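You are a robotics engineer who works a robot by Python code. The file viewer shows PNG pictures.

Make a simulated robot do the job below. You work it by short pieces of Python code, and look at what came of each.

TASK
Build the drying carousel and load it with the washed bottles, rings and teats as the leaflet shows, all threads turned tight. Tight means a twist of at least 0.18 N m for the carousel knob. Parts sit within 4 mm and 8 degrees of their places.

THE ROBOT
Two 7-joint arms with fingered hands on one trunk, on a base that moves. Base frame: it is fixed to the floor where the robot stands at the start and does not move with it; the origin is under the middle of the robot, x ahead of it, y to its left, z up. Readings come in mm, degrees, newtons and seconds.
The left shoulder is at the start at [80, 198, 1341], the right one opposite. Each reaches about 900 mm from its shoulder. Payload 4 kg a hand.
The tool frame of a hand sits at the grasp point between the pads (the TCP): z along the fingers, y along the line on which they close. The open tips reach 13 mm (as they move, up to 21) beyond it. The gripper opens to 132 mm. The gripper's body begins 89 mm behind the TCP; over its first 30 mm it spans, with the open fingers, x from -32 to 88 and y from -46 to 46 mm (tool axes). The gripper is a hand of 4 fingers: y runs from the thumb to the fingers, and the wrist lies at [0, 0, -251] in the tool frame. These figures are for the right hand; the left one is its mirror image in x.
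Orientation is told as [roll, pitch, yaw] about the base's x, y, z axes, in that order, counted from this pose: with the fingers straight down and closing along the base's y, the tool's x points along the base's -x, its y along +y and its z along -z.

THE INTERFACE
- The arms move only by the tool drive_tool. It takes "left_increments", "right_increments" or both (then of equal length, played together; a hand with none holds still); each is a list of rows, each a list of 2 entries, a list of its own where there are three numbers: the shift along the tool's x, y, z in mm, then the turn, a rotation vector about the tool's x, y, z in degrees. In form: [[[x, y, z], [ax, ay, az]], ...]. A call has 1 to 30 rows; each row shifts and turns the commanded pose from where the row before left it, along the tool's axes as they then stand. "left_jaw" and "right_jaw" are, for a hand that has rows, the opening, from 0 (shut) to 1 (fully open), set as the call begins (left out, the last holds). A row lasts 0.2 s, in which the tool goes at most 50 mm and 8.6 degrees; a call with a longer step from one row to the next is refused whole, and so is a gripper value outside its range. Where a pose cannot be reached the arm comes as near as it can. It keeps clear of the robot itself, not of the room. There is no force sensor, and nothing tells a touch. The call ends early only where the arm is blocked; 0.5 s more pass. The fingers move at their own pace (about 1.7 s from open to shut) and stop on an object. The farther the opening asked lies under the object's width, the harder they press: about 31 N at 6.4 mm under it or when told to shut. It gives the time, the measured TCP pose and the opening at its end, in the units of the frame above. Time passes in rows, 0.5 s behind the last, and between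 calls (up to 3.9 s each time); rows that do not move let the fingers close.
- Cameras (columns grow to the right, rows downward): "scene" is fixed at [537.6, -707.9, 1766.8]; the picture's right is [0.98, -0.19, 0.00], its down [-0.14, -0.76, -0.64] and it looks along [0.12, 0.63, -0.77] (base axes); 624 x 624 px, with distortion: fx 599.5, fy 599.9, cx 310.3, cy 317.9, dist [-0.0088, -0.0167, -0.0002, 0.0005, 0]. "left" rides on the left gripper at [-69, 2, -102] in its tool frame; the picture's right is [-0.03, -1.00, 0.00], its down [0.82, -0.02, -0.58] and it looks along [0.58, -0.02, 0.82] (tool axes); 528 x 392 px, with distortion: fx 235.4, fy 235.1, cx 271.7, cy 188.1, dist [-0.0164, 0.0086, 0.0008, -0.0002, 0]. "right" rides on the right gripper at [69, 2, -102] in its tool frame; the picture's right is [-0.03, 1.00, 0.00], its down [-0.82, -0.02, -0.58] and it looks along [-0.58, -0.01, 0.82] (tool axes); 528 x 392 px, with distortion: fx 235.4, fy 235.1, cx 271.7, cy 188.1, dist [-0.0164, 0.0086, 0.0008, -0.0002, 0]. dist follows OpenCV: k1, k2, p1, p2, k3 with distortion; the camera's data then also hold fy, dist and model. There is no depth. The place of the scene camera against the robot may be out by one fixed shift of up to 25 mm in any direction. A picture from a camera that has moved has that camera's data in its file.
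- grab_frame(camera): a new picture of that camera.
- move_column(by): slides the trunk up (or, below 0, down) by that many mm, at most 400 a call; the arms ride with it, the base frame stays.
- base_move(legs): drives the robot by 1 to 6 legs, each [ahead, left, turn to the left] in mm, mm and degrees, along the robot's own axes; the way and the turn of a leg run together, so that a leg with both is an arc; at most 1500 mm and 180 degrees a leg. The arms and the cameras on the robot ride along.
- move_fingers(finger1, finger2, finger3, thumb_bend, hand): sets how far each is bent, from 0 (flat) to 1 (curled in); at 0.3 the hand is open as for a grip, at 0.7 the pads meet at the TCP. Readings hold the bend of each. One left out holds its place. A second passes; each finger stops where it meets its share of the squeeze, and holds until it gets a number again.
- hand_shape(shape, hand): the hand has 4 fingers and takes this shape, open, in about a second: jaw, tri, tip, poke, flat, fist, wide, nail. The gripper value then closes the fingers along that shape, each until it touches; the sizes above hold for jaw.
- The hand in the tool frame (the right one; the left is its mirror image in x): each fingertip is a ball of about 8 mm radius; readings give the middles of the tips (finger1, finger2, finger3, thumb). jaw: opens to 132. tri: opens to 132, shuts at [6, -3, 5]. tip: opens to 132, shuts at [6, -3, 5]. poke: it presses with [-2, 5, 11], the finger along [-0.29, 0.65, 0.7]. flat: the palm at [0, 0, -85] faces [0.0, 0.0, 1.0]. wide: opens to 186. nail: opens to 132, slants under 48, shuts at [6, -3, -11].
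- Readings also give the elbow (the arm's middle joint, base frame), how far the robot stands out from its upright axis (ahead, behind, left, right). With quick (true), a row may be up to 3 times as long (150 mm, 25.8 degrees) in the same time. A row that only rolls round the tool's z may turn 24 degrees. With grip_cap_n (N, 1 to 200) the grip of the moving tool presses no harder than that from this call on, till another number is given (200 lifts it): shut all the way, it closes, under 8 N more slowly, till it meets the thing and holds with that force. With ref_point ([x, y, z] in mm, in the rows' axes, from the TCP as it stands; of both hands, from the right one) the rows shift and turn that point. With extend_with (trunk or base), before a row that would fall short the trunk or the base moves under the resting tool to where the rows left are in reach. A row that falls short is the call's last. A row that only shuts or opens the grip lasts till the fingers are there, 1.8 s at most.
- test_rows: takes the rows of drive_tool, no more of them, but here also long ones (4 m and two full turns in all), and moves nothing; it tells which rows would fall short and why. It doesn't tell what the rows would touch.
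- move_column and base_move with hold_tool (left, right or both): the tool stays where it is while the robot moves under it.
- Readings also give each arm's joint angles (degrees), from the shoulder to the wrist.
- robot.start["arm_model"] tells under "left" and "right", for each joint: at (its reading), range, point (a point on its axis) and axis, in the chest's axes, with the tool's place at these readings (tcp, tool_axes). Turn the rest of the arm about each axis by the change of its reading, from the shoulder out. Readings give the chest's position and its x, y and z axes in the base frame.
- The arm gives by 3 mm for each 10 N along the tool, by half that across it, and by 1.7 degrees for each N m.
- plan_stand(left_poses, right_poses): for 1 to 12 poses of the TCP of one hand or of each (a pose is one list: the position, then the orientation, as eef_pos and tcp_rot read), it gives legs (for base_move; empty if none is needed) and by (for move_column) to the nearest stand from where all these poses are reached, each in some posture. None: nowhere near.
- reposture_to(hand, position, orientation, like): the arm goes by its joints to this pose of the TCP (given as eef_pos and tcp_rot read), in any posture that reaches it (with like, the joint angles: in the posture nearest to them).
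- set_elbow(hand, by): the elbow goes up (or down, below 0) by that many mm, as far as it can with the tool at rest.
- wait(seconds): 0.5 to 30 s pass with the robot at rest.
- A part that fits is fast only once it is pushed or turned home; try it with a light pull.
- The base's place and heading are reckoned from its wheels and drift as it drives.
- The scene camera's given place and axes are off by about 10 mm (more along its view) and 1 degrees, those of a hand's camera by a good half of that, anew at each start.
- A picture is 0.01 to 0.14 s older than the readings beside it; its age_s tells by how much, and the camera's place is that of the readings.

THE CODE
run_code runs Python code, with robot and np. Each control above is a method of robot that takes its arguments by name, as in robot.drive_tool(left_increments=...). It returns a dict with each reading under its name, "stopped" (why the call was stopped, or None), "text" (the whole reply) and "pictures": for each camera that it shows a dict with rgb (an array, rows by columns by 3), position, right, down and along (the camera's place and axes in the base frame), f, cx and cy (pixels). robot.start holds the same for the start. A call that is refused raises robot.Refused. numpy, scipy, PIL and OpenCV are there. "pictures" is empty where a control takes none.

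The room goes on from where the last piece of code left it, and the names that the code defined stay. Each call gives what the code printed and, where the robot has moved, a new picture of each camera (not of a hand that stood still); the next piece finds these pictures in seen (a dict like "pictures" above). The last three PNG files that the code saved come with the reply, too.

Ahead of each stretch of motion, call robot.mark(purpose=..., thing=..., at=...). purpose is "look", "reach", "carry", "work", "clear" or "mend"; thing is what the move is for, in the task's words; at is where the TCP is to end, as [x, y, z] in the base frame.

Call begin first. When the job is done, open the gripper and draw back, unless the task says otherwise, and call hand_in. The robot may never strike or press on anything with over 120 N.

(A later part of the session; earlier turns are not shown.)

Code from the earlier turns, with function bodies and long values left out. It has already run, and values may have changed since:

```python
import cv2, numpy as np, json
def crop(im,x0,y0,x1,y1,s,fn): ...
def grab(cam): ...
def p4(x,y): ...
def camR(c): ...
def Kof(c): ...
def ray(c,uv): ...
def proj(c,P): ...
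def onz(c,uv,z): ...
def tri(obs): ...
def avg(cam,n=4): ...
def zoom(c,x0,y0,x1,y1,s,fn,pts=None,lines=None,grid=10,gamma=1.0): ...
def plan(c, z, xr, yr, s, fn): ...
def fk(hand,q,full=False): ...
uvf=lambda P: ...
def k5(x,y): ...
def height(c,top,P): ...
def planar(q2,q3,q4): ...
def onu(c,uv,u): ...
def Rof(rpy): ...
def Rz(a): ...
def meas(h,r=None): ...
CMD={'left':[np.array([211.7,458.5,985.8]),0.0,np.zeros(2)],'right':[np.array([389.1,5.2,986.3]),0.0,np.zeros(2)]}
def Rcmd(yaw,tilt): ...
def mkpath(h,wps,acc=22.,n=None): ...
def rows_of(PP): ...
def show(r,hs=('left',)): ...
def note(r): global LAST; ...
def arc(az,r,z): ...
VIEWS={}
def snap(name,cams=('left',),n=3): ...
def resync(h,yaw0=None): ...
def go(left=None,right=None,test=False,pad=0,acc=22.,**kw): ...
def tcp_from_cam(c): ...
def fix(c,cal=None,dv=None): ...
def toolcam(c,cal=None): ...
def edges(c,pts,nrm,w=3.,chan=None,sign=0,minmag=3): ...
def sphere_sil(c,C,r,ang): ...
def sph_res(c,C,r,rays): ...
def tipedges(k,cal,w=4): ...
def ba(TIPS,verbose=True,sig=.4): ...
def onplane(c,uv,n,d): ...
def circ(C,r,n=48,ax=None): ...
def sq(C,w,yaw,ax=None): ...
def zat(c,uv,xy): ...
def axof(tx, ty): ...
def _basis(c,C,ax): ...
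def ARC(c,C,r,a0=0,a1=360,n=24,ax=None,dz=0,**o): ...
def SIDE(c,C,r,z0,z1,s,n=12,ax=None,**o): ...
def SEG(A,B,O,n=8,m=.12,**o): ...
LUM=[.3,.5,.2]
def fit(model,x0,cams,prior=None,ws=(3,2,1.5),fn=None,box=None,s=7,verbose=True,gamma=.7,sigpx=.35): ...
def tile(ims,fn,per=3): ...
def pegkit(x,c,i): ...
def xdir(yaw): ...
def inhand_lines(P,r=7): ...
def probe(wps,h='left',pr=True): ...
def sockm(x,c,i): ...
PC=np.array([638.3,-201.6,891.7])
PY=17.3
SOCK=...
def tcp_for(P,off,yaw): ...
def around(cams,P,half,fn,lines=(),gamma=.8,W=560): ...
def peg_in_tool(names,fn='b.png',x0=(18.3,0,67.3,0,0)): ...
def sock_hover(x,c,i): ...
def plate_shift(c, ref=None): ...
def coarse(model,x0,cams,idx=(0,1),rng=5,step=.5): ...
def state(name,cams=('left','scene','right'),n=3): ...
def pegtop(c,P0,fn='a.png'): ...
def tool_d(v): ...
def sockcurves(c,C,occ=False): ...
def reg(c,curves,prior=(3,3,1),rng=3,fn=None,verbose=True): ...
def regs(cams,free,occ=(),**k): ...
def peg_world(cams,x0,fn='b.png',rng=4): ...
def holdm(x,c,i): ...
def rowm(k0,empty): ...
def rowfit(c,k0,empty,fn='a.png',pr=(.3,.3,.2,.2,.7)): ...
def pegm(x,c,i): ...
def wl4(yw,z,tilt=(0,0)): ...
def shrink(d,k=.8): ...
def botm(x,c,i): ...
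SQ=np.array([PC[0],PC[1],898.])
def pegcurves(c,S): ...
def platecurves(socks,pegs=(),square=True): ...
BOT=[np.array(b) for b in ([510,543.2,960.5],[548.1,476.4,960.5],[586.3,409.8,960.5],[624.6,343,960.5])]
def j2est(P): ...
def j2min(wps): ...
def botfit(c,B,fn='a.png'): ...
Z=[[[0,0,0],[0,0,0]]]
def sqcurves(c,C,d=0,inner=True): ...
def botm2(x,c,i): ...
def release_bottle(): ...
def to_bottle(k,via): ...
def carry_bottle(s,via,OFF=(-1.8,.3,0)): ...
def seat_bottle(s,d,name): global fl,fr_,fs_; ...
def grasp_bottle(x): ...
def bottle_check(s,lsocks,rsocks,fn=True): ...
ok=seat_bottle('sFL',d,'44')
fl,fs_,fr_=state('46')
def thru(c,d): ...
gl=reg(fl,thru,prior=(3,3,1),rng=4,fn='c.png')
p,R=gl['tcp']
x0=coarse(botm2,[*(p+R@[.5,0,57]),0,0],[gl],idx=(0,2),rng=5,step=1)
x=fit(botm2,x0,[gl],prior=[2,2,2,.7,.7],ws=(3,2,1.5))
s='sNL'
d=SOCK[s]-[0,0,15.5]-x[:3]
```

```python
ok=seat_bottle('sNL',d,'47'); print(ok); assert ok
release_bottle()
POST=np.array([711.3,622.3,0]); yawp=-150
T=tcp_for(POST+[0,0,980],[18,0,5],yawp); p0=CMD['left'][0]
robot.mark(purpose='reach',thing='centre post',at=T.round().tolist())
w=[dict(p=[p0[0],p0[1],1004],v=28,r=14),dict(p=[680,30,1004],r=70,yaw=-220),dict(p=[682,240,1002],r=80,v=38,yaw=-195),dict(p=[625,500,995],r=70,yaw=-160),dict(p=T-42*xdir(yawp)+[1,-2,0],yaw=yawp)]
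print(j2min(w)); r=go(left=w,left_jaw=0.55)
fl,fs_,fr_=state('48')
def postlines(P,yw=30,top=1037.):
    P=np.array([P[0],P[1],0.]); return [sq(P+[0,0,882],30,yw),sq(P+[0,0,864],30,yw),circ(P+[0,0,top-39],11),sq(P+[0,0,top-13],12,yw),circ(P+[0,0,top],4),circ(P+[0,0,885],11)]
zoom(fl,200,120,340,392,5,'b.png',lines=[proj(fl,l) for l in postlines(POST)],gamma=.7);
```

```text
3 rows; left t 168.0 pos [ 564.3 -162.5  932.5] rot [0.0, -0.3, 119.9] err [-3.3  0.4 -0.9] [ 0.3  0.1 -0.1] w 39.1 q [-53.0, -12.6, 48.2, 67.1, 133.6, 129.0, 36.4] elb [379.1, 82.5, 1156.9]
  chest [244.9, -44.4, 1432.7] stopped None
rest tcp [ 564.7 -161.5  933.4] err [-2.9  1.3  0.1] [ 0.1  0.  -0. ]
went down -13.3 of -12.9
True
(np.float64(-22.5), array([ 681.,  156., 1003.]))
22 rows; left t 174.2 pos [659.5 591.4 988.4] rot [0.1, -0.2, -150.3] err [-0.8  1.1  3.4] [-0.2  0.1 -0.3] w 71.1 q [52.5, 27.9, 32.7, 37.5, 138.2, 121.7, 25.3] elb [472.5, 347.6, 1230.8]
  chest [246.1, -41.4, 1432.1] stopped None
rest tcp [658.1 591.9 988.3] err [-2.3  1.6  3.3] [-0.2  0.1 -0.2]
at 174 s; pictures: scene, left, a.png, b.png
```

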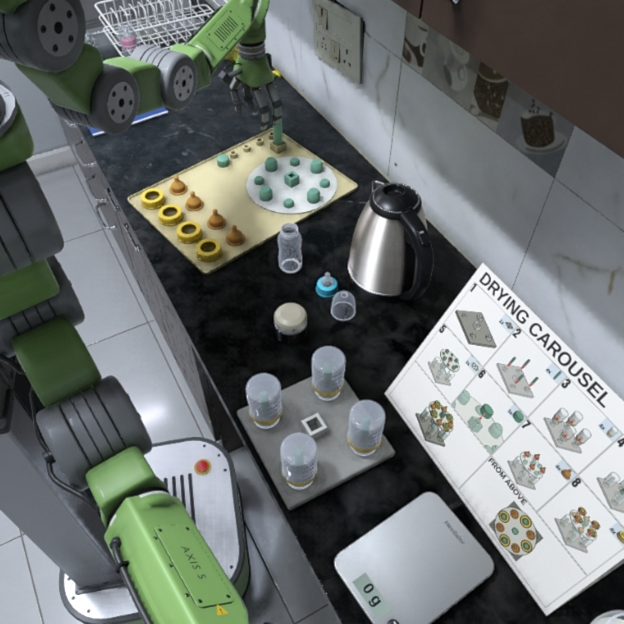

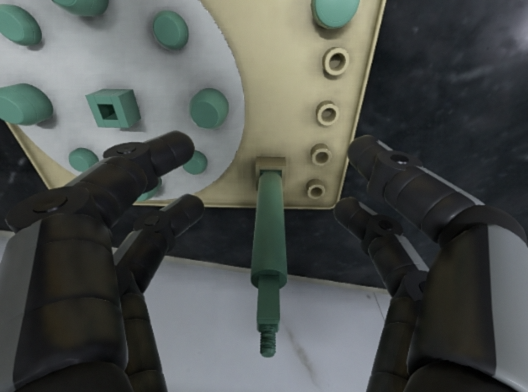

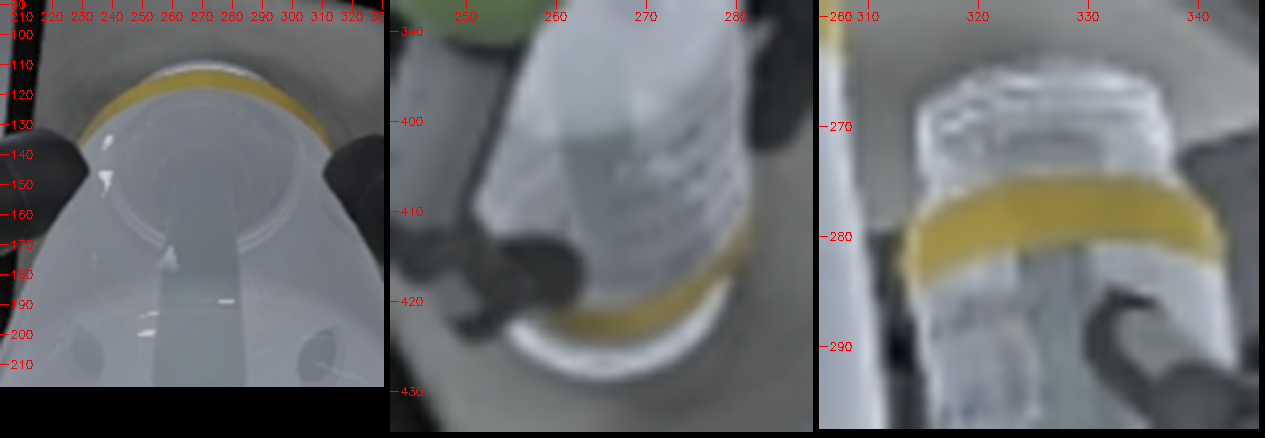

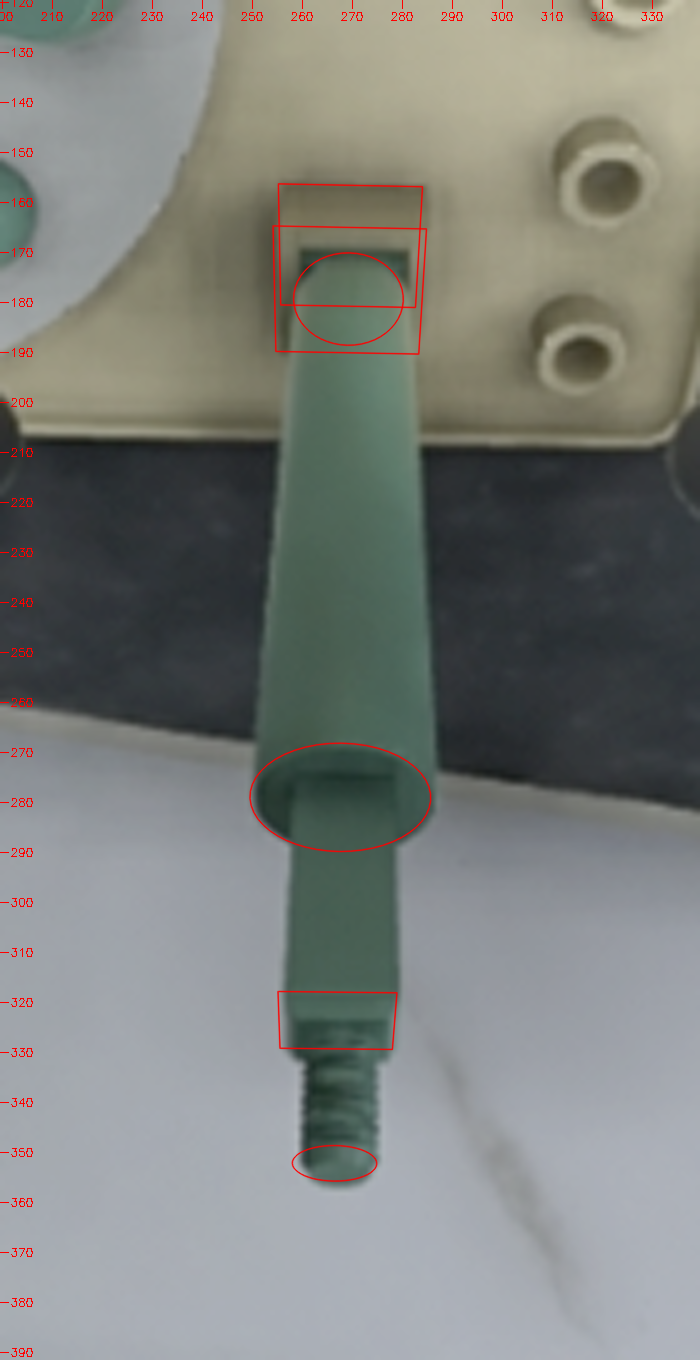

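```python
def holderm(x,c,i):
    P=np.array([x[0],x[1],x[2]]); out=[]
    q=sq(P+[0,0,882],30,x[3]); qi=sq(P+[0,0,882],22,x[3]); qb=sq(P+[0,0,864],30,x[3]); n=-np.array([np.cos(np.radians(x[3])),np.sin(np.radians(x[3])),0])
    out+=[SEG(q[1],q[2],n,12,mag=3,w=1.5),SEG(qb[1],qb[2],n,12,mag=3,w=1.5),SEG(qi[1],qi[2],n,8,mag=5,w=1.5)]
    out+=[SIDE(c,P,11,895,965,s,14,mag=5) for s in (1,-1)]+[SIDE(c,P,11,988,996,s,4,mag=5) for s in (1,-1)]+[ARC(c,P,11,-50,50,8,dz=998,mag=3,w=2)]+[ARC(c,P,3.6,130,230,6,dz=1037.5,mag=5)]
    return out
x=fit(holderm,[*POST[:2],0,30],[fl],prior=[2,2,1,1],ws=(2.5,1.5)); p,R=fl['tcp']; print(R.T@(x[:3]+[0,0,980]-p))
d=shrink(x[:3]+[0,0,981]-(p+R@[18,0,5]),.5); print(d)
r=go(left=[dict(d=d,v=18)],left_jaw=0.34,grip_cap_n=200)
fl,fs_,fr_=state('49')
x=fit(holderm,x,[fl],prior=[2,2,1.5,1],ws=(2.5,1.5),fn='a.png'); p,R=fl['tcp']; print(R.T@(x[:3]+[0,0,980]-p))
zoom(fl,200,100,340,392,4,'b.png',lines=[proj(fl,l+[0,0,x[2]]) for l in postlines(x)],gamma=.7);
```

```text
fit [711.13 622.62   0.2   29.43] sd [0.19 0.15 0.13 0.8 ] [(82, 0.51)]
[61.3 -0.3  7.9]
[37.  21.5 -2. ]
3 rows; left t 176.0 pos [695.7 612.8 988.1] rot [0.1, -0.1, -150.3] err [-1.6  1.   5.1] [-0.1  0.  -0.3] w 44.3 q [50.8, 43.5, 19.2, 29.2, 143.5, 112.1, 32.2] elb [497.4, 372.0, 1264.8]
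  chest [246.6, -41.3, 1432.1] stopped None
rest tcp [696.1 611.3 987.1] err [-1.3 -0.5  4.1] [-0.1 -0.  -0.3]
fit [710.92 622.71   0.07  30.36] sd [0.1  0.09 0.11 0.65] [(79, 0.34)]
[18.5 -2.5  7. ]
at 176 s; pictures: scene, left, a.png, b.png
```

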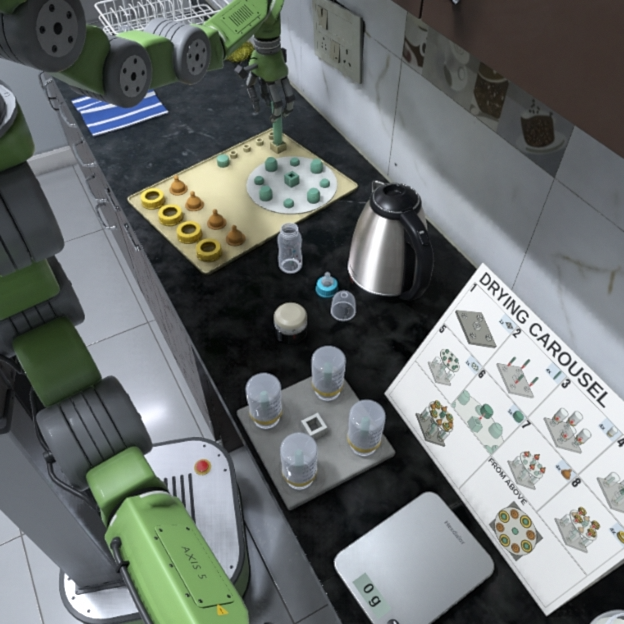

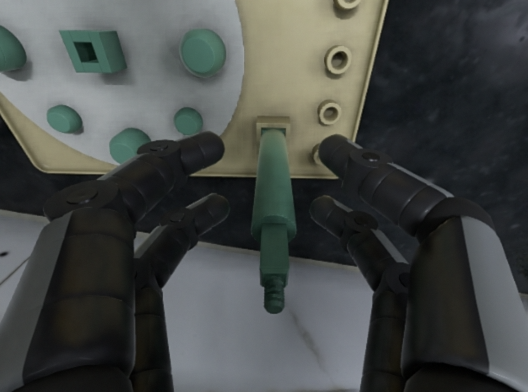

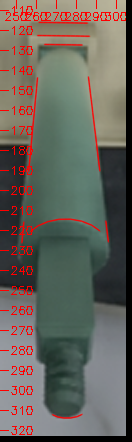

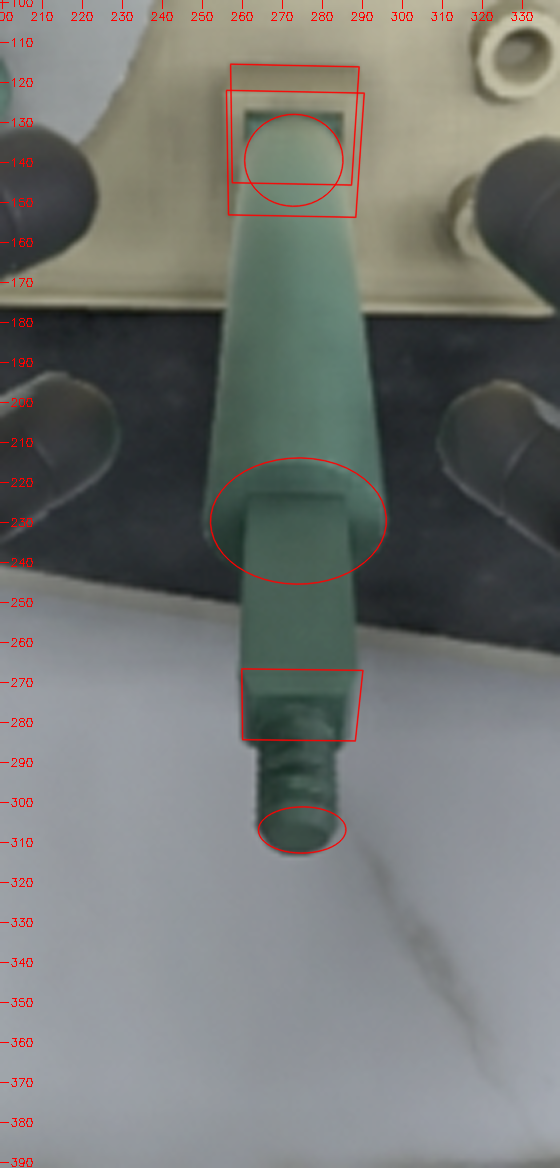

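```python
r=go(left=[dict(d=tool_d([.2,-1.3,0]),v=3)])
r=note(robot.move_fingers(finger2=0.72,finger3=0.72,hand='left')); print(r['left_bend'],r['left_fingertips'])
fl,fs_,fr_=state('50')
x=fit(holderm,x,[fl],prior=[2,2,1.5,1],ws=(2.5,1.5)); p,R=fl['tcp']; print(R.T@(x[:3]+[0,0,980]-p))
zoom(fl,200,100,340,330,5,'b.png',lines=[proj(fl,l+[0,0,x[2]]) for l in postlines(x)],gamma=.7)
yawq=-162.7
offp=R.T@(x[:3]+[0,0,864]-p); print(offp)
T=tcp_for([PC[0]+1.5,PC[1]-1,898+22],offp,yawq); OFF=np.array([-3,0,-.8]); p0=CMD['left'][0]
wpost=[dict(d=[0,0,24],v=10,r=5),dict(p=[p0[0],p0[1],1052],r=25),dict(p=[715,380,1056],r=70,yaw=-155),dict(p=[718,170,1058],r=60,v=38,yaw=-158),dict(p=[705,20,1104],r=60,v=38,yaw=-161),dict(p=[*(T-OFF)[:2],1108],r=14,yaw=yawq),dict(p=T-OFF,v=20)]
print(j2min(wpost)); probe(wpost)
```

```text
1 rows; left t 176.5 pos [698.  612.4 986.4] rot [0.1, -0.1, -150.3] err [ 1.1 -0.7  3.4] [-0.1  0.  -0.3] w 44.3 q [50.9, 44.2, 18.5, 28.9, 143.7, 111.5, 32.4] elb [502.5, 373.9, 1266.7]
  chest [246.6, -41.3, 1432.1] stopped None
[0.57, 0.64, 0.64, 0.56] [[-18.5, 30.9, 5.1], [18.7, 17.4, 6.6], [18.2, -17.2, 7.2], [-17.9, -29.7, 5.3]]
rest tcp [696.8 613.  989. ] err [-0. -0.  6.] [ 0.  -0.2 -0.3]
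fit [712.52 622.87   0.35  30.54] sd [0.19 0.14 0.52 0.59] [(63, 0.33)]
[18.5 -0.8  8.6]
[ 18.2  -1.  124.6]
(np.float64(-24.3), array([ 709.,   71., 1088.]))
OK
at 178 s; pictures: scene, b.png
```

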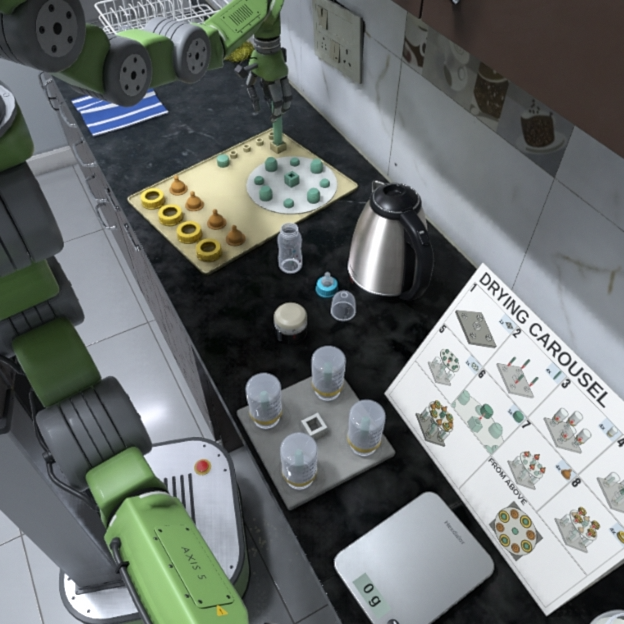

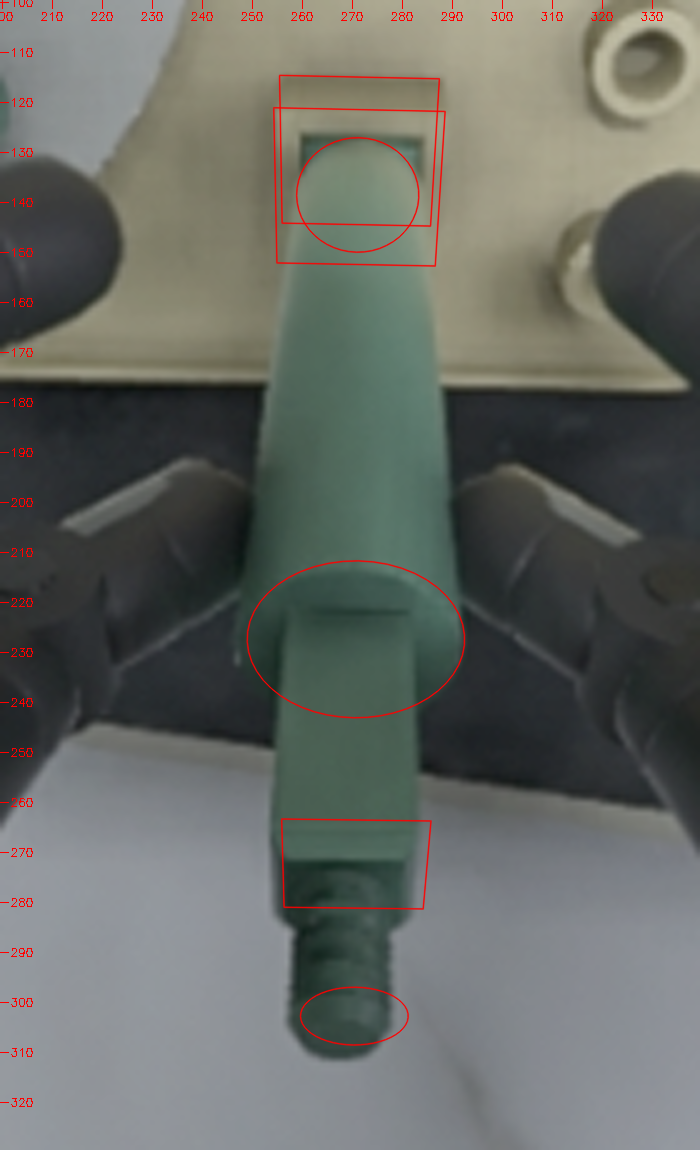

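```python
robot.mark(purpose='carry',thing='centre post',at=(T-[0,0,42]).round().tolist())
r=go(left=wpost,acc=16)
fl,fs_,fr_=state('51'); print(r['left_fingertips'])
around([fl,fs_,fr_],SQ+[0,0,15],42,'a.png',W=560)
zoom(fl,200,80,340,330,4,'b.png',gamma=.7);
```

```text
28 rows; left t 183.8 pos [ 622.1 -210.4 1046.9] rot [-0.3, 0.0, -162.9] err [-3.6 -1.5  1.5] [ 0.3  0.1 -0.2] w 45.1 q [-50.9, -0.2, 68.2, 40.6, 126.2, 139.8, 104.2] elb [431.2, 25.2, 1236.0]
  chest [245.6, -44.7, 1432.9] stopped None
rest tcp [ 622.5 -209.4 1047.7] err [-3.2 -0.4  2.2] [ 0.2  0.1 -0.2]
[[-18.5, 30.9, 5.1], [18.7, 17.4, 6.6], [18.2, -17.2, 7.2], [-17.9, -29.7, 5.3]]
at 184 s; pictures: scene, left, a.png, b.png
```

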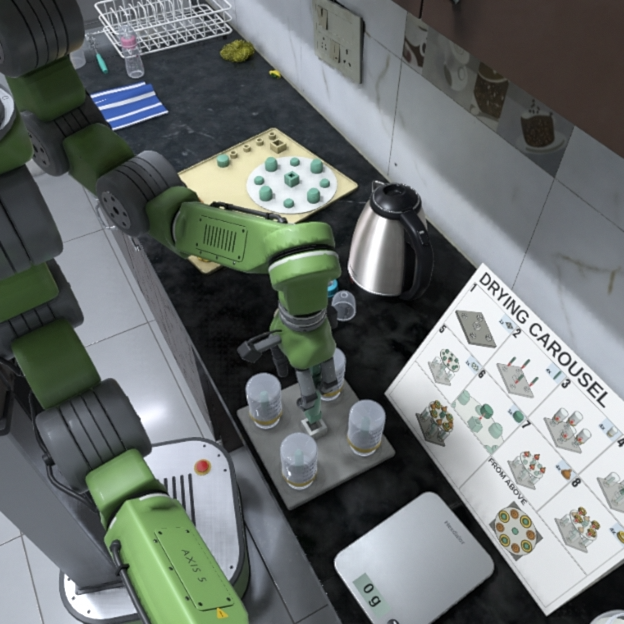

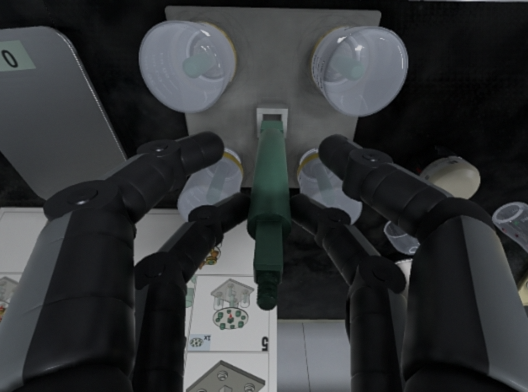

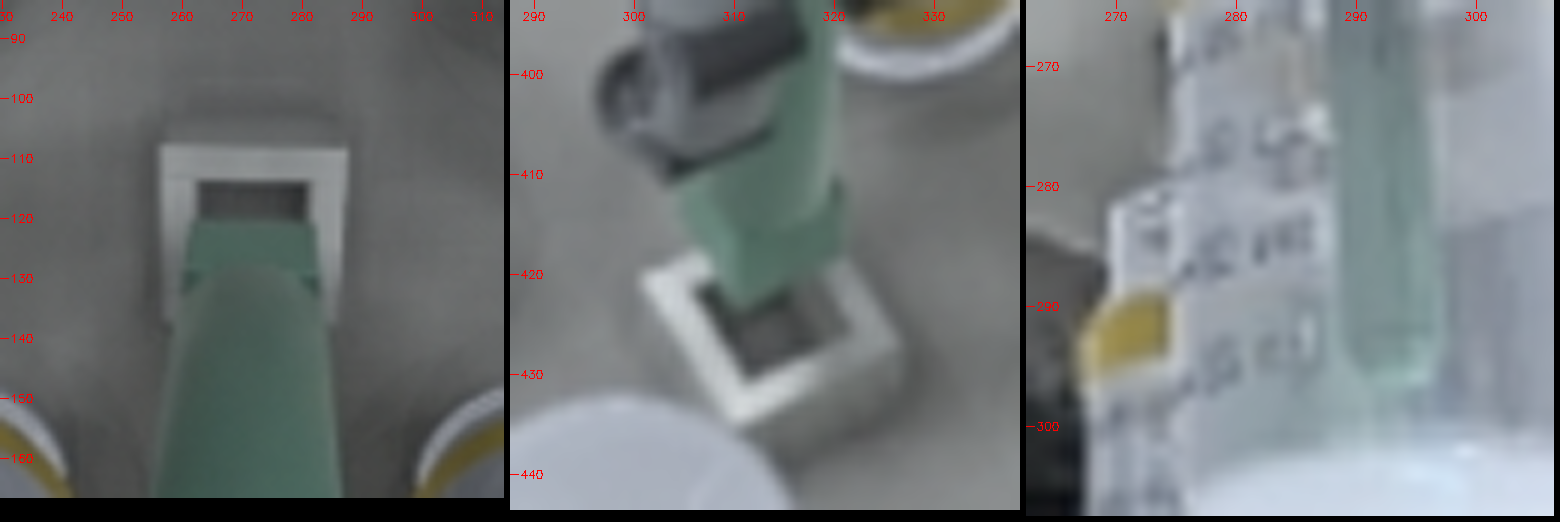

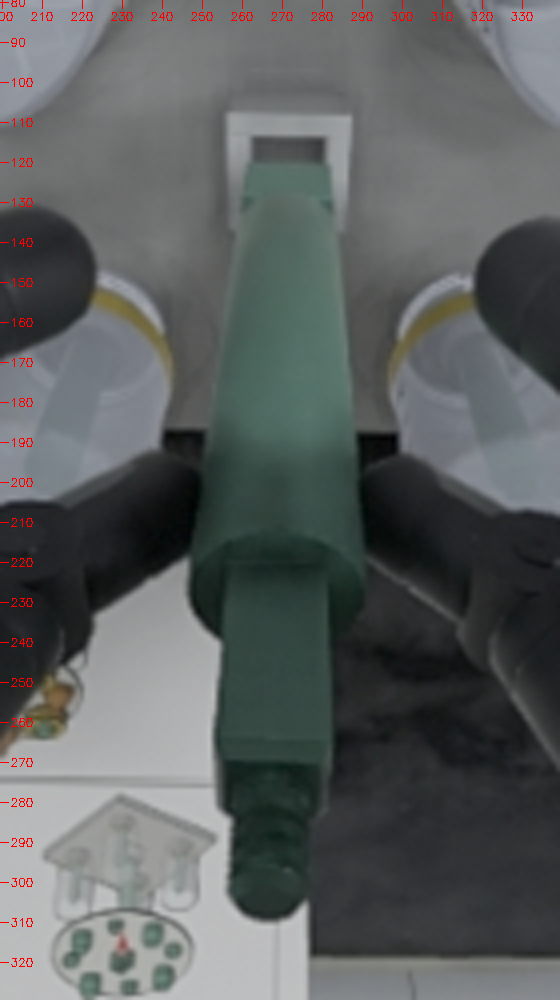

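```python
def sqedges(C,w,yw,which,ax=None,n=8,m=.15,**o):
    C=np.array(C,float); q=sq(C,w,yw,ax); out=[]
    for k in which:   # 0:+y side,1:-x side,2:-y side,3:+x side
        a,b=q[k],q[k+1]; e=(a+b)/2-C; out.append(SEG(a,b,e/np.linalg.norm(e),n,m,**o))
    return out
def sockq(x,c,i): return sqedges(x[:3],x[4],x[3],range(4),chan=LUM,sign=-1,mag=4)+sqedges(x[:3],x[5],x[3],range(4),chan=LUM,sign=1,mag=4)
for ks in (['9_l'],['0_s'],['32_l'],['40_l']):
    fit(sockq,[*SQ,17.3,32,20],[fix(VIEWS[k]) for k in ks],prior=[3,3,.01,2,1,1],ws=(3,2,1.3))
def sock_l(c,d):
    C=SQ+d; q=sq(C,19.6,PY); n=np.array([np.cos(np.radians(PY+90)),np.sin(np.radians(PY+90)),0]); g=dict(chan=LUM,sign=1,mag=4)
    return sqedges(C,32,PY,(0,1,2),chan=LUM,sign=-1,mag=4,n=12)+sqedges(C,19.6,PY,(1,),**g)+[SEG(q[1],q[1]+(q[0]-q[1])*.3,n,4,.25,**g),SEG(q[2],q[2]+(q[3]-q[2])*.3,-n,4,.25,**g)]
def sock_s(c,d):
    C=SQ+d; return sqedges(C,32,PY,(1,2),chan=LUM,sign=-1,mag=4)+sqedges(C,19.6,PY,(1,2),chan=LUM,sign=1,mag=4)
gl=reg(fl,sock_l,prior=(3,3,.5),rng=3,fn='c.png'); gs=reg(fs_,sock_s,prior=(1,1,.1),rng=0)
def footm(x,c,i):
    C=x[:3]; yw,w,h=x[3:6]; ax=axof(x[6],x[7]); q=sq(C,w,yw,ax); up=ax[:,2]; out=[]
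    vert=lambda k,o:SEG(q[k],q[k]+up*h,o,6,.15,mag=4)
    ey=np.array([-np.sin(np.radians(yw)),np.cos(np.radians(yw)),0]); ex=np.cross(ey,[0,0,1])
    if c['cam']=='left':
        out+=sqedges(C,w,yw,(1,),ax,12,.1,mag=4)+[vert(1,ey),vert(2,-ey)]
        out+=[SIDE(c,C,11,40,105,s,14,ax,mag=5) for s in (1,-1)]+[ARC(c,C,3.6,130,230,6,ax,173.8,mag=4)]
    else:
        out+=sqedges(C,w,yw,(1,2),ax,6,.15,mag=4)+[vert(1,-ex),vert(3,ex)]
    return out
p,R=gl['tcp']; x0=np.r_[p+R@[18,-1,125],17.3,18.5,20,0,0]
x0=coarse(footm,x0,[gl,gs],rng=3,step=.5)
xf=fit(footm,x0,[gl,gs],prior=[2,2,2,2,1,.1,1,1],ws=(2.5,1.6,1.2),fn='b.png')
print('foot in tool',R.T@(xf[:3]-p),'to socket',SQ-xf[:3])
around([gl,gs],SQ+[0,0,12],30,'a.png',W=640,lines=[sq(SQ,19.6,PY),sq(xf[:3],xf[4],xf[3])])
```

```text
fit [ 638.6  -201.63  898.     17.62   32.26   20.59] sd [0.06 0.07 0.01 0.4  0.12 0.12] [(64, 0.12)]
fit [ 638.27 -201.67  898.     17.54   32.45   20.05] sd [0.11 0.12 0.01 0.71 0.22 0.23] [(64, 0.06)]
fit [ 638.52 -199.63  898.     17.15   32.12   20.08] sd [0.11 0.13 0.01 0.7  0.22 0.23] [(64, 0.08)]
fit [ 638.76 -203.02  898.     17.67   31.98   20.63] sd [0.04 0.04 0.01 0.26 0.08 0.08] [(61, 0.08)]
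fit [ 2.46 -0.    0.06] sd [0.2  0.09 0.47] [(52, 0.13)]
fit [-0.16 -0.37 -0.  ] sd [0.16 0.18 0.1 ] [(32, 0.05)]
fit [ 636.22 -202.24  924.27   18.37   19.46   20.     -0.22   -0.92] sd [0.15 0.19 0.44 0.89 0.2  0.1  0.25 0.12] [(55, 0.14), (22, 0.2)]
foot in tool [ 17.7  -1.6 123.3] to socket [  2.1   0.6 -26.3]
at 184 s; pictures: c.png, b.png, a.png
```

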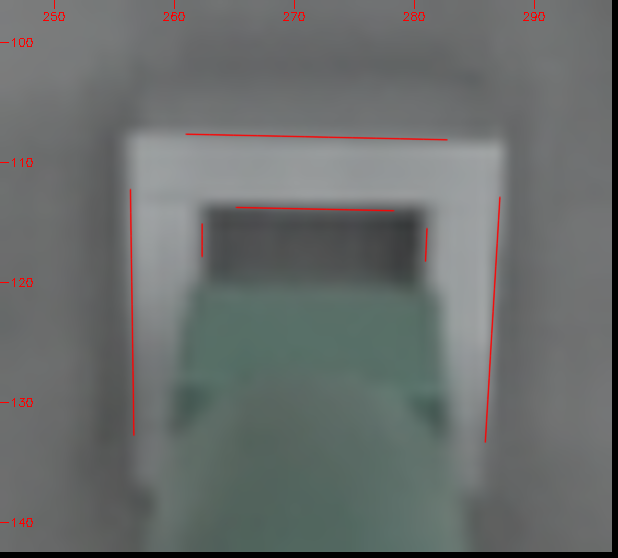

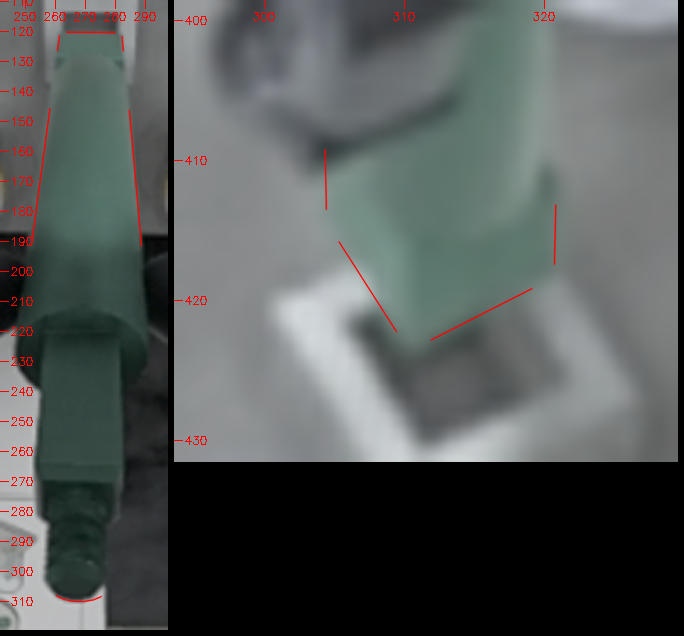

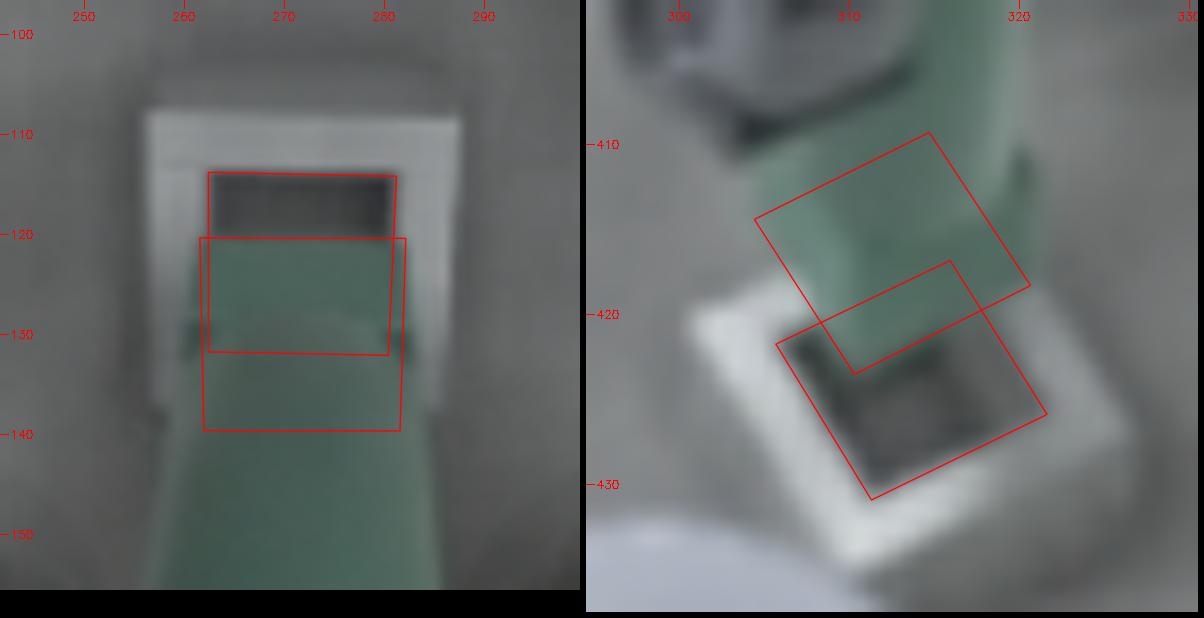

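```python
def move_point(f,d,dyaw=0,dtilt=(0,0),v=8):
    y0,t0=CMD['left'][1],CMD['left'][2]; y1,t1=y0+dyaw,t0+np.array(dtilt)
    return dict(d=np.array(d)+(Rcmd(y0,t0)-Rcmd(y1,t1))@np.array(f),yaw=y1,tilt=t1,v=v)
ff=R.T@(xf[:3]-p)
r=go(left=[move_point(ff,shrink([2.1,.6,-23],.5),-.7,(-.8,.2),v=10)])
def foot_check(name):
    global fl,fs_,fr_
    fl,fs_,fr_=state(name)
    def sock_l(c,d): return sqedges(SQ+d,32.2,17.5,(0,1,2),chan=LUM,sign=-1,mag=4,n=12)
    def sock_s(c,d): return sqedges(SQ+d,32.3,17.5,(1,2),chan=LUM,sign=-1,mag=4)
    gl=reg(fl,sock_l,prior=(3,3,.4),rng=3); gs=reg(fs_,sock_s,prior=(.5,.5,.1),rng=0)
    p,R=gl['tcp']; C=p+R@ff; print('by the hand frame: to socket',SQ-C)
    x=fit(footm,np.r_[C,17.6,19.5,20,0,0],[gl,gs],prior=[1,1,.5,1,.1,.1,1,1],ws=(1.5,1.2),fn='b.png')
    print('foot in tool',R.T@(x[:3]-p),'to socket',SQ-x[:3])
    around([gl,gs],SQ+[0,0,5],26,'a.png',W=640,lines=[sq(SQ,20.4,17.5),sq(C,19.5,17.6)])
    around([gl,gs],SQ+[0,0,5],26,'c.png',W=640)
foot_check('52')
```

```text
3 rows; left t 185.7 pos [ 624.6 -205.3 1023.9] rot [0.6, -0.3, -163.3] err [-3.1  1.2  1.3] [ 0.1 -0.1  0.1] w 45.1 q [-50.0, -1.2, 64.2, 44.0, 129.9, 135.3, 106.1] elb [430.1, 31.6, 1220.2]
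  chest [245.9, -44.6, 1432.9] stopped None
rest tcp [ 625.3 -205.6 1024.4] err [-2.4  1.   1.8] [ 0.1 -0.2  0.1]
fit [ 1.95 -0.41 -0.13] sd [0.14 0.1  0.38] [(35, 0.11)]
fit [-0.12 -0.07 -0.  ] sd [0.22 0.24 0.1 ] [(15, 0.07)]
by the hand frame: to socket [-1.4 -1.6 -3.1]
fit [ 639.97 -199.84  900.93   18.03   19.52   20.     -0.3    -0.13] sd [0.13 0.17 0.38 0.72 0.09 0.1  0.22 0.13] [(52, 0.16), (11, 0.14)]
foot in tool [ 17.9  -1.7 123.5] to socket [-1.7 -1.8 -2.9]
at 186 s; pictures: scene, left, b.png, a.png, c.png
```

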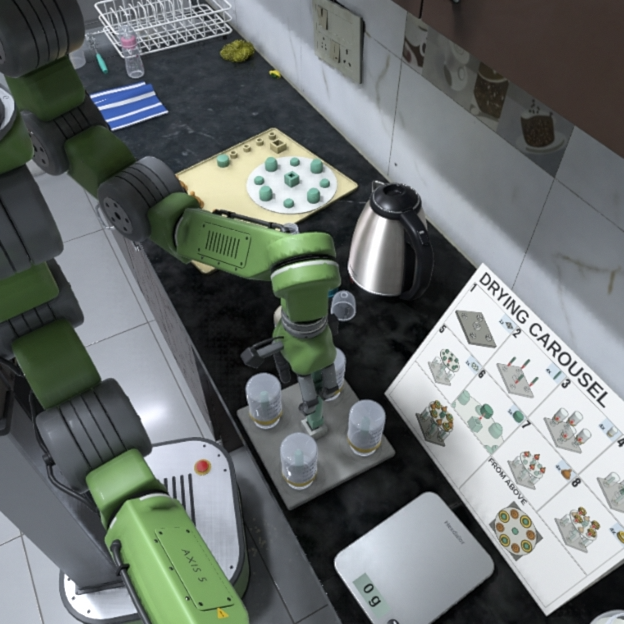

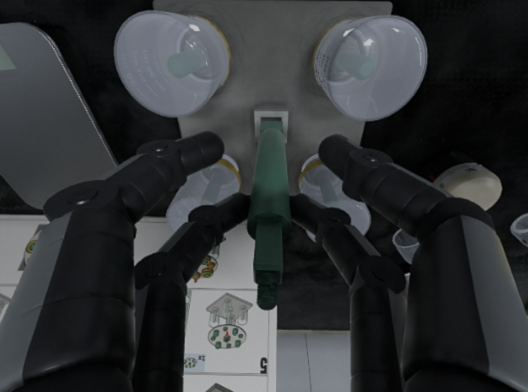

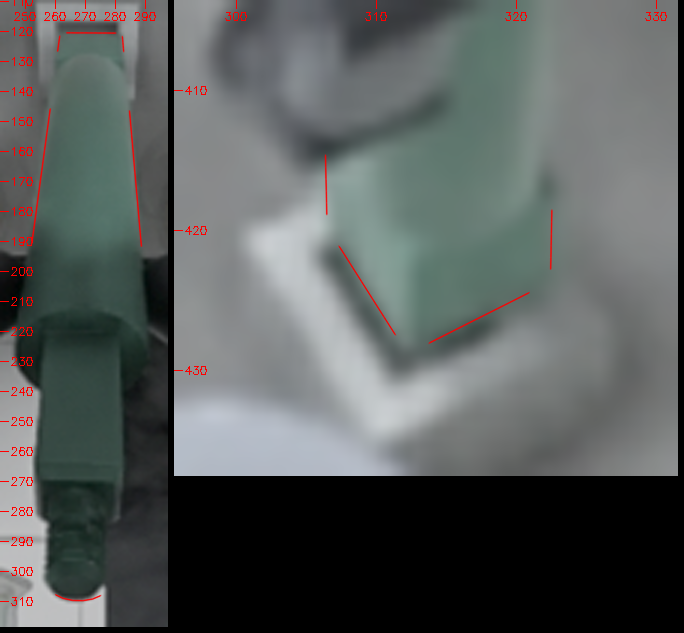

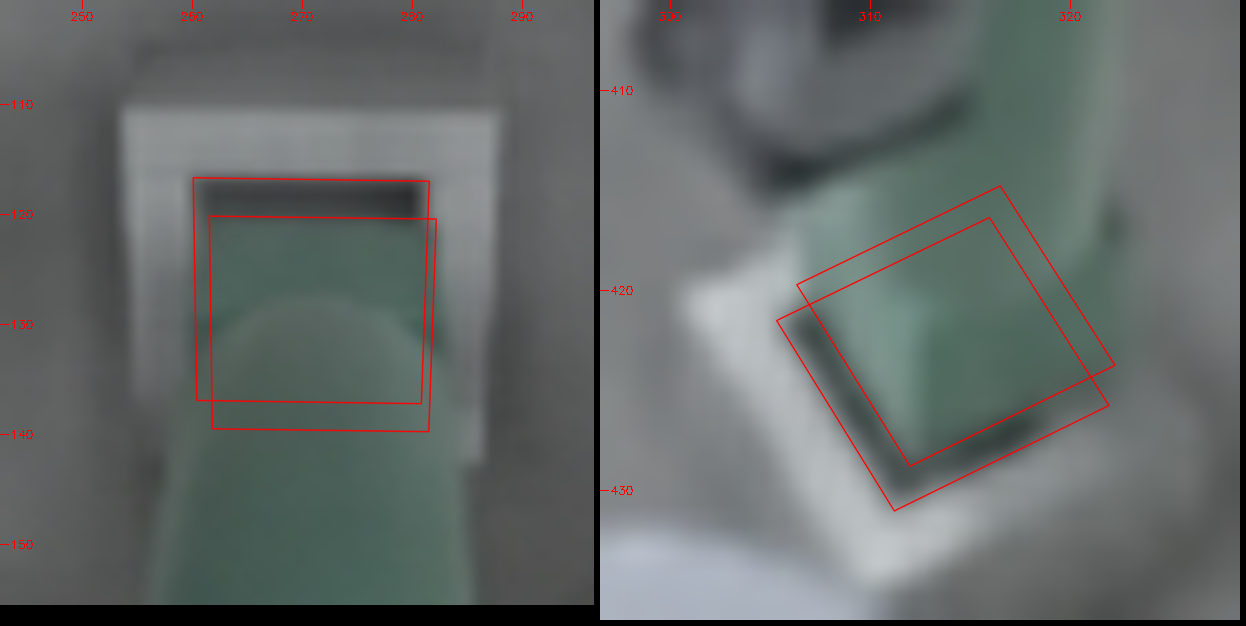

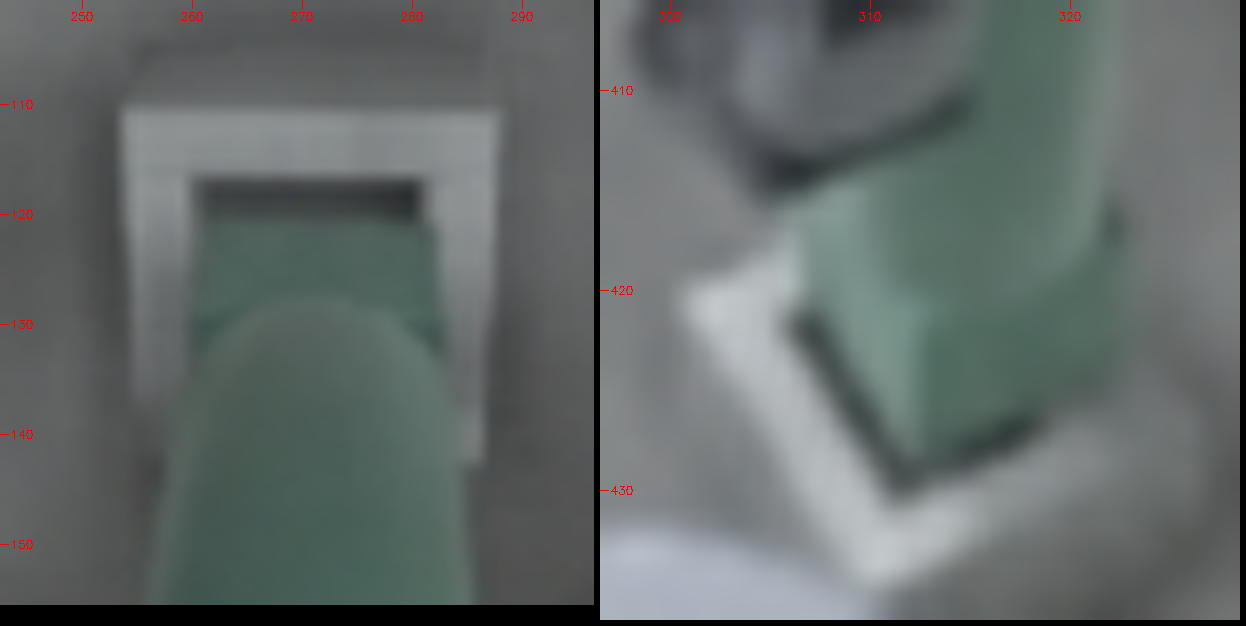

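```python
r=go(left=[dict(d=[-.8,-.8,-1],v=2)])
foot_check('53')
```

```text
1 rows; left t 186.0 pos [ 622.4 -206.4 1022.9] rot [0.5, -0.3, -163.3] err [-4.5  0.9  1.3] [ 0.2 -0.1  0.1] w 45.1 q [-50.2, -1.1, 64.0, 44.0, 129.9, 135.2, 106.3] elb [428.1, 25.5, 1226.2]
  chest [245.6, -44.6, 1432.9] stopped None
rest tcp [ 623.7 -206.5 1022.6] err [-3.1  0.8  1.1] [ 0.2 -0.2  0.1]
fit [ 1.44 -0.75 -0.24] sd [0.15 0.11 0.39] [(34, 0.11)]
fit [-0.11 -0.09 -0.  ] sd [0.22 0.25 0.1 ] [(15, 0.09)]
by the hand frame: to socket [-0.4 -1.  -1.5]
fit [ 637.31 -201.41  898.85   17.52   19.6    20.      0.65    0.53] sd [0.14 0.15 0.37 0.67 0.09 0.1  0.21 0.12] [(56, 0.13), (24, 0.67)]
foot in tool [ 16.1  -1.2 124. ] to socket [ 1.  -0.2 -0.9]
at 186 s; pictures: scene, b.png, a.png, c.png
```

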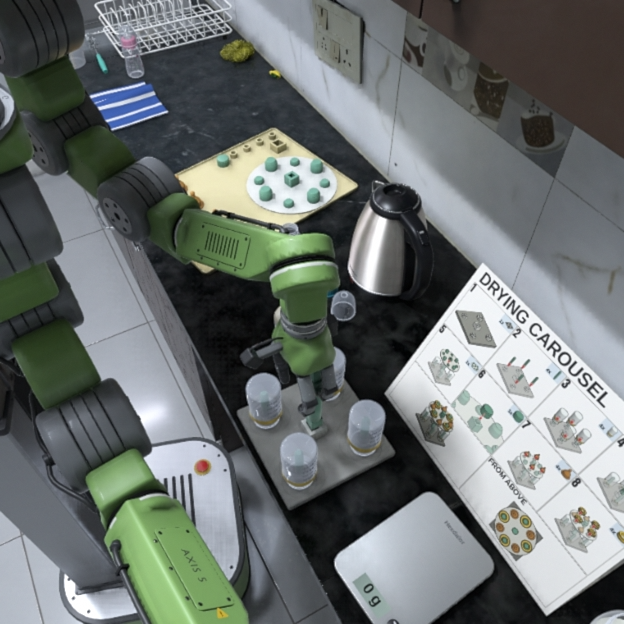

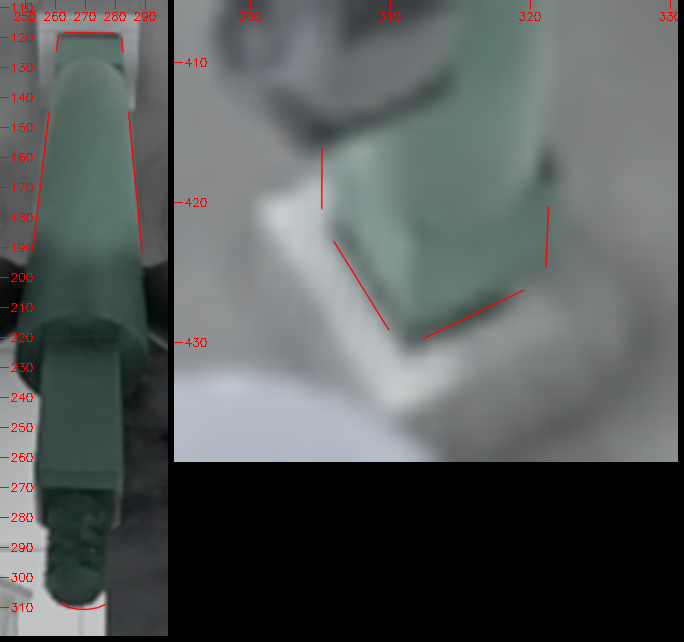

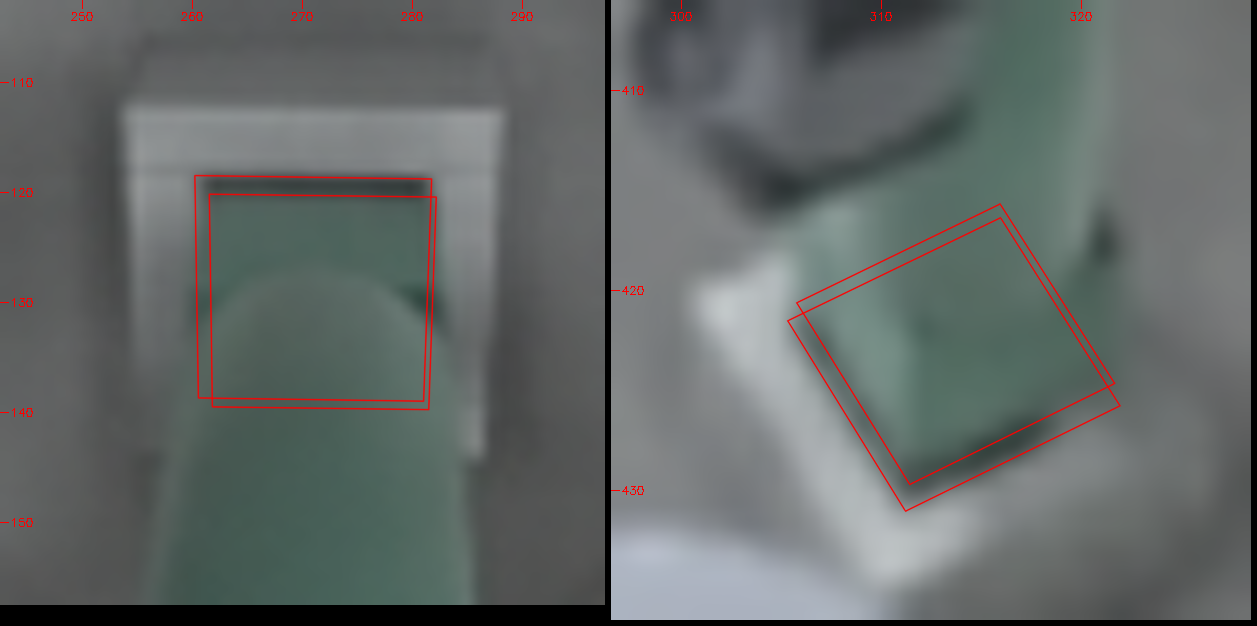

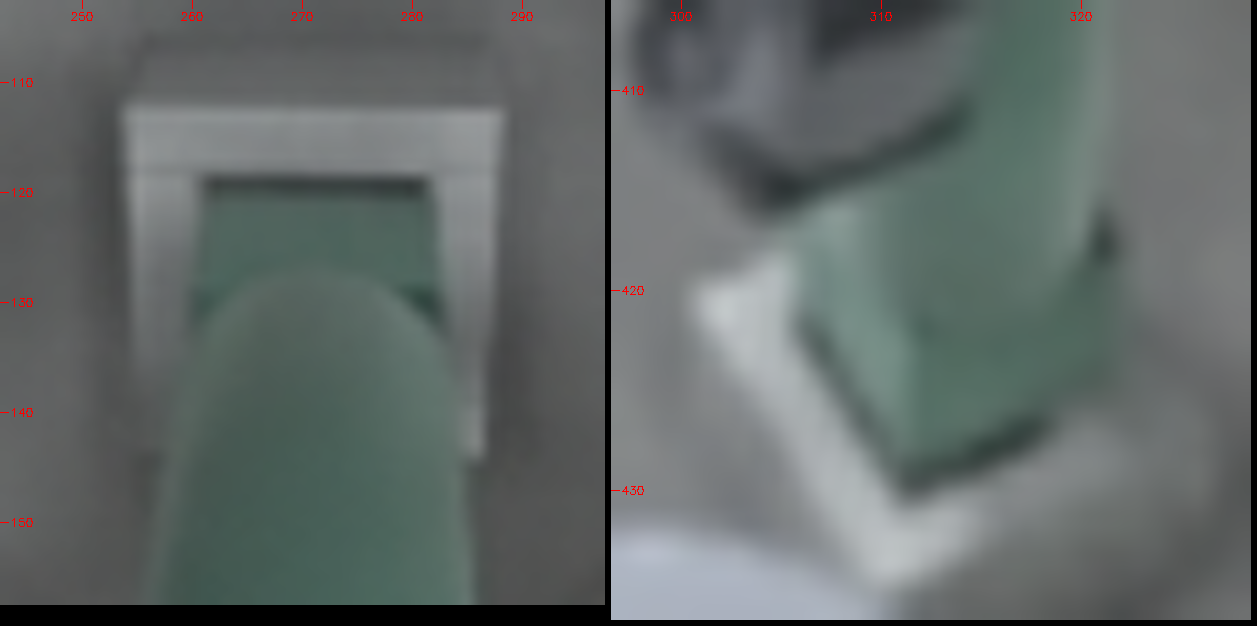

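```python
r=go(left=[dict(d=[-.45,-.9,0],v=1.5,r=.2),dict(d=[0,0,-5.5],v=3)])
fl,fs_,fr_=state('54')
around([fl,fs_],SQ+[1.5,0,5],26,'c.png',W=640)
tile([zoom(VIEWS[k],240,100,300,320,3,None,gamma=.7) for k in ('53_l','54_l')],'b.png')
```

```text
3 rows; left t 187.0 pos [ 622.5 -207.3 1015.8] rot [0.6, -0.4, -163.4] err [-3.9  0.9 -0.3] [0.1 0.  0. ] w 45.1 q [-50.3, -0.8, 62.9, 44.4, 130.6, 134.3, 107.1] elb [429.1, 31.6, 1216.4]
  chest [245.8, -44.6, 1432.9] stopped None
rest tcp [ 623.1 -207.8 1018. ] err [-3.3  0.5  1.9] [ 0.1 -0.2  0.1]
at 187 s; pictures: scene, left, c.png, b.png
```

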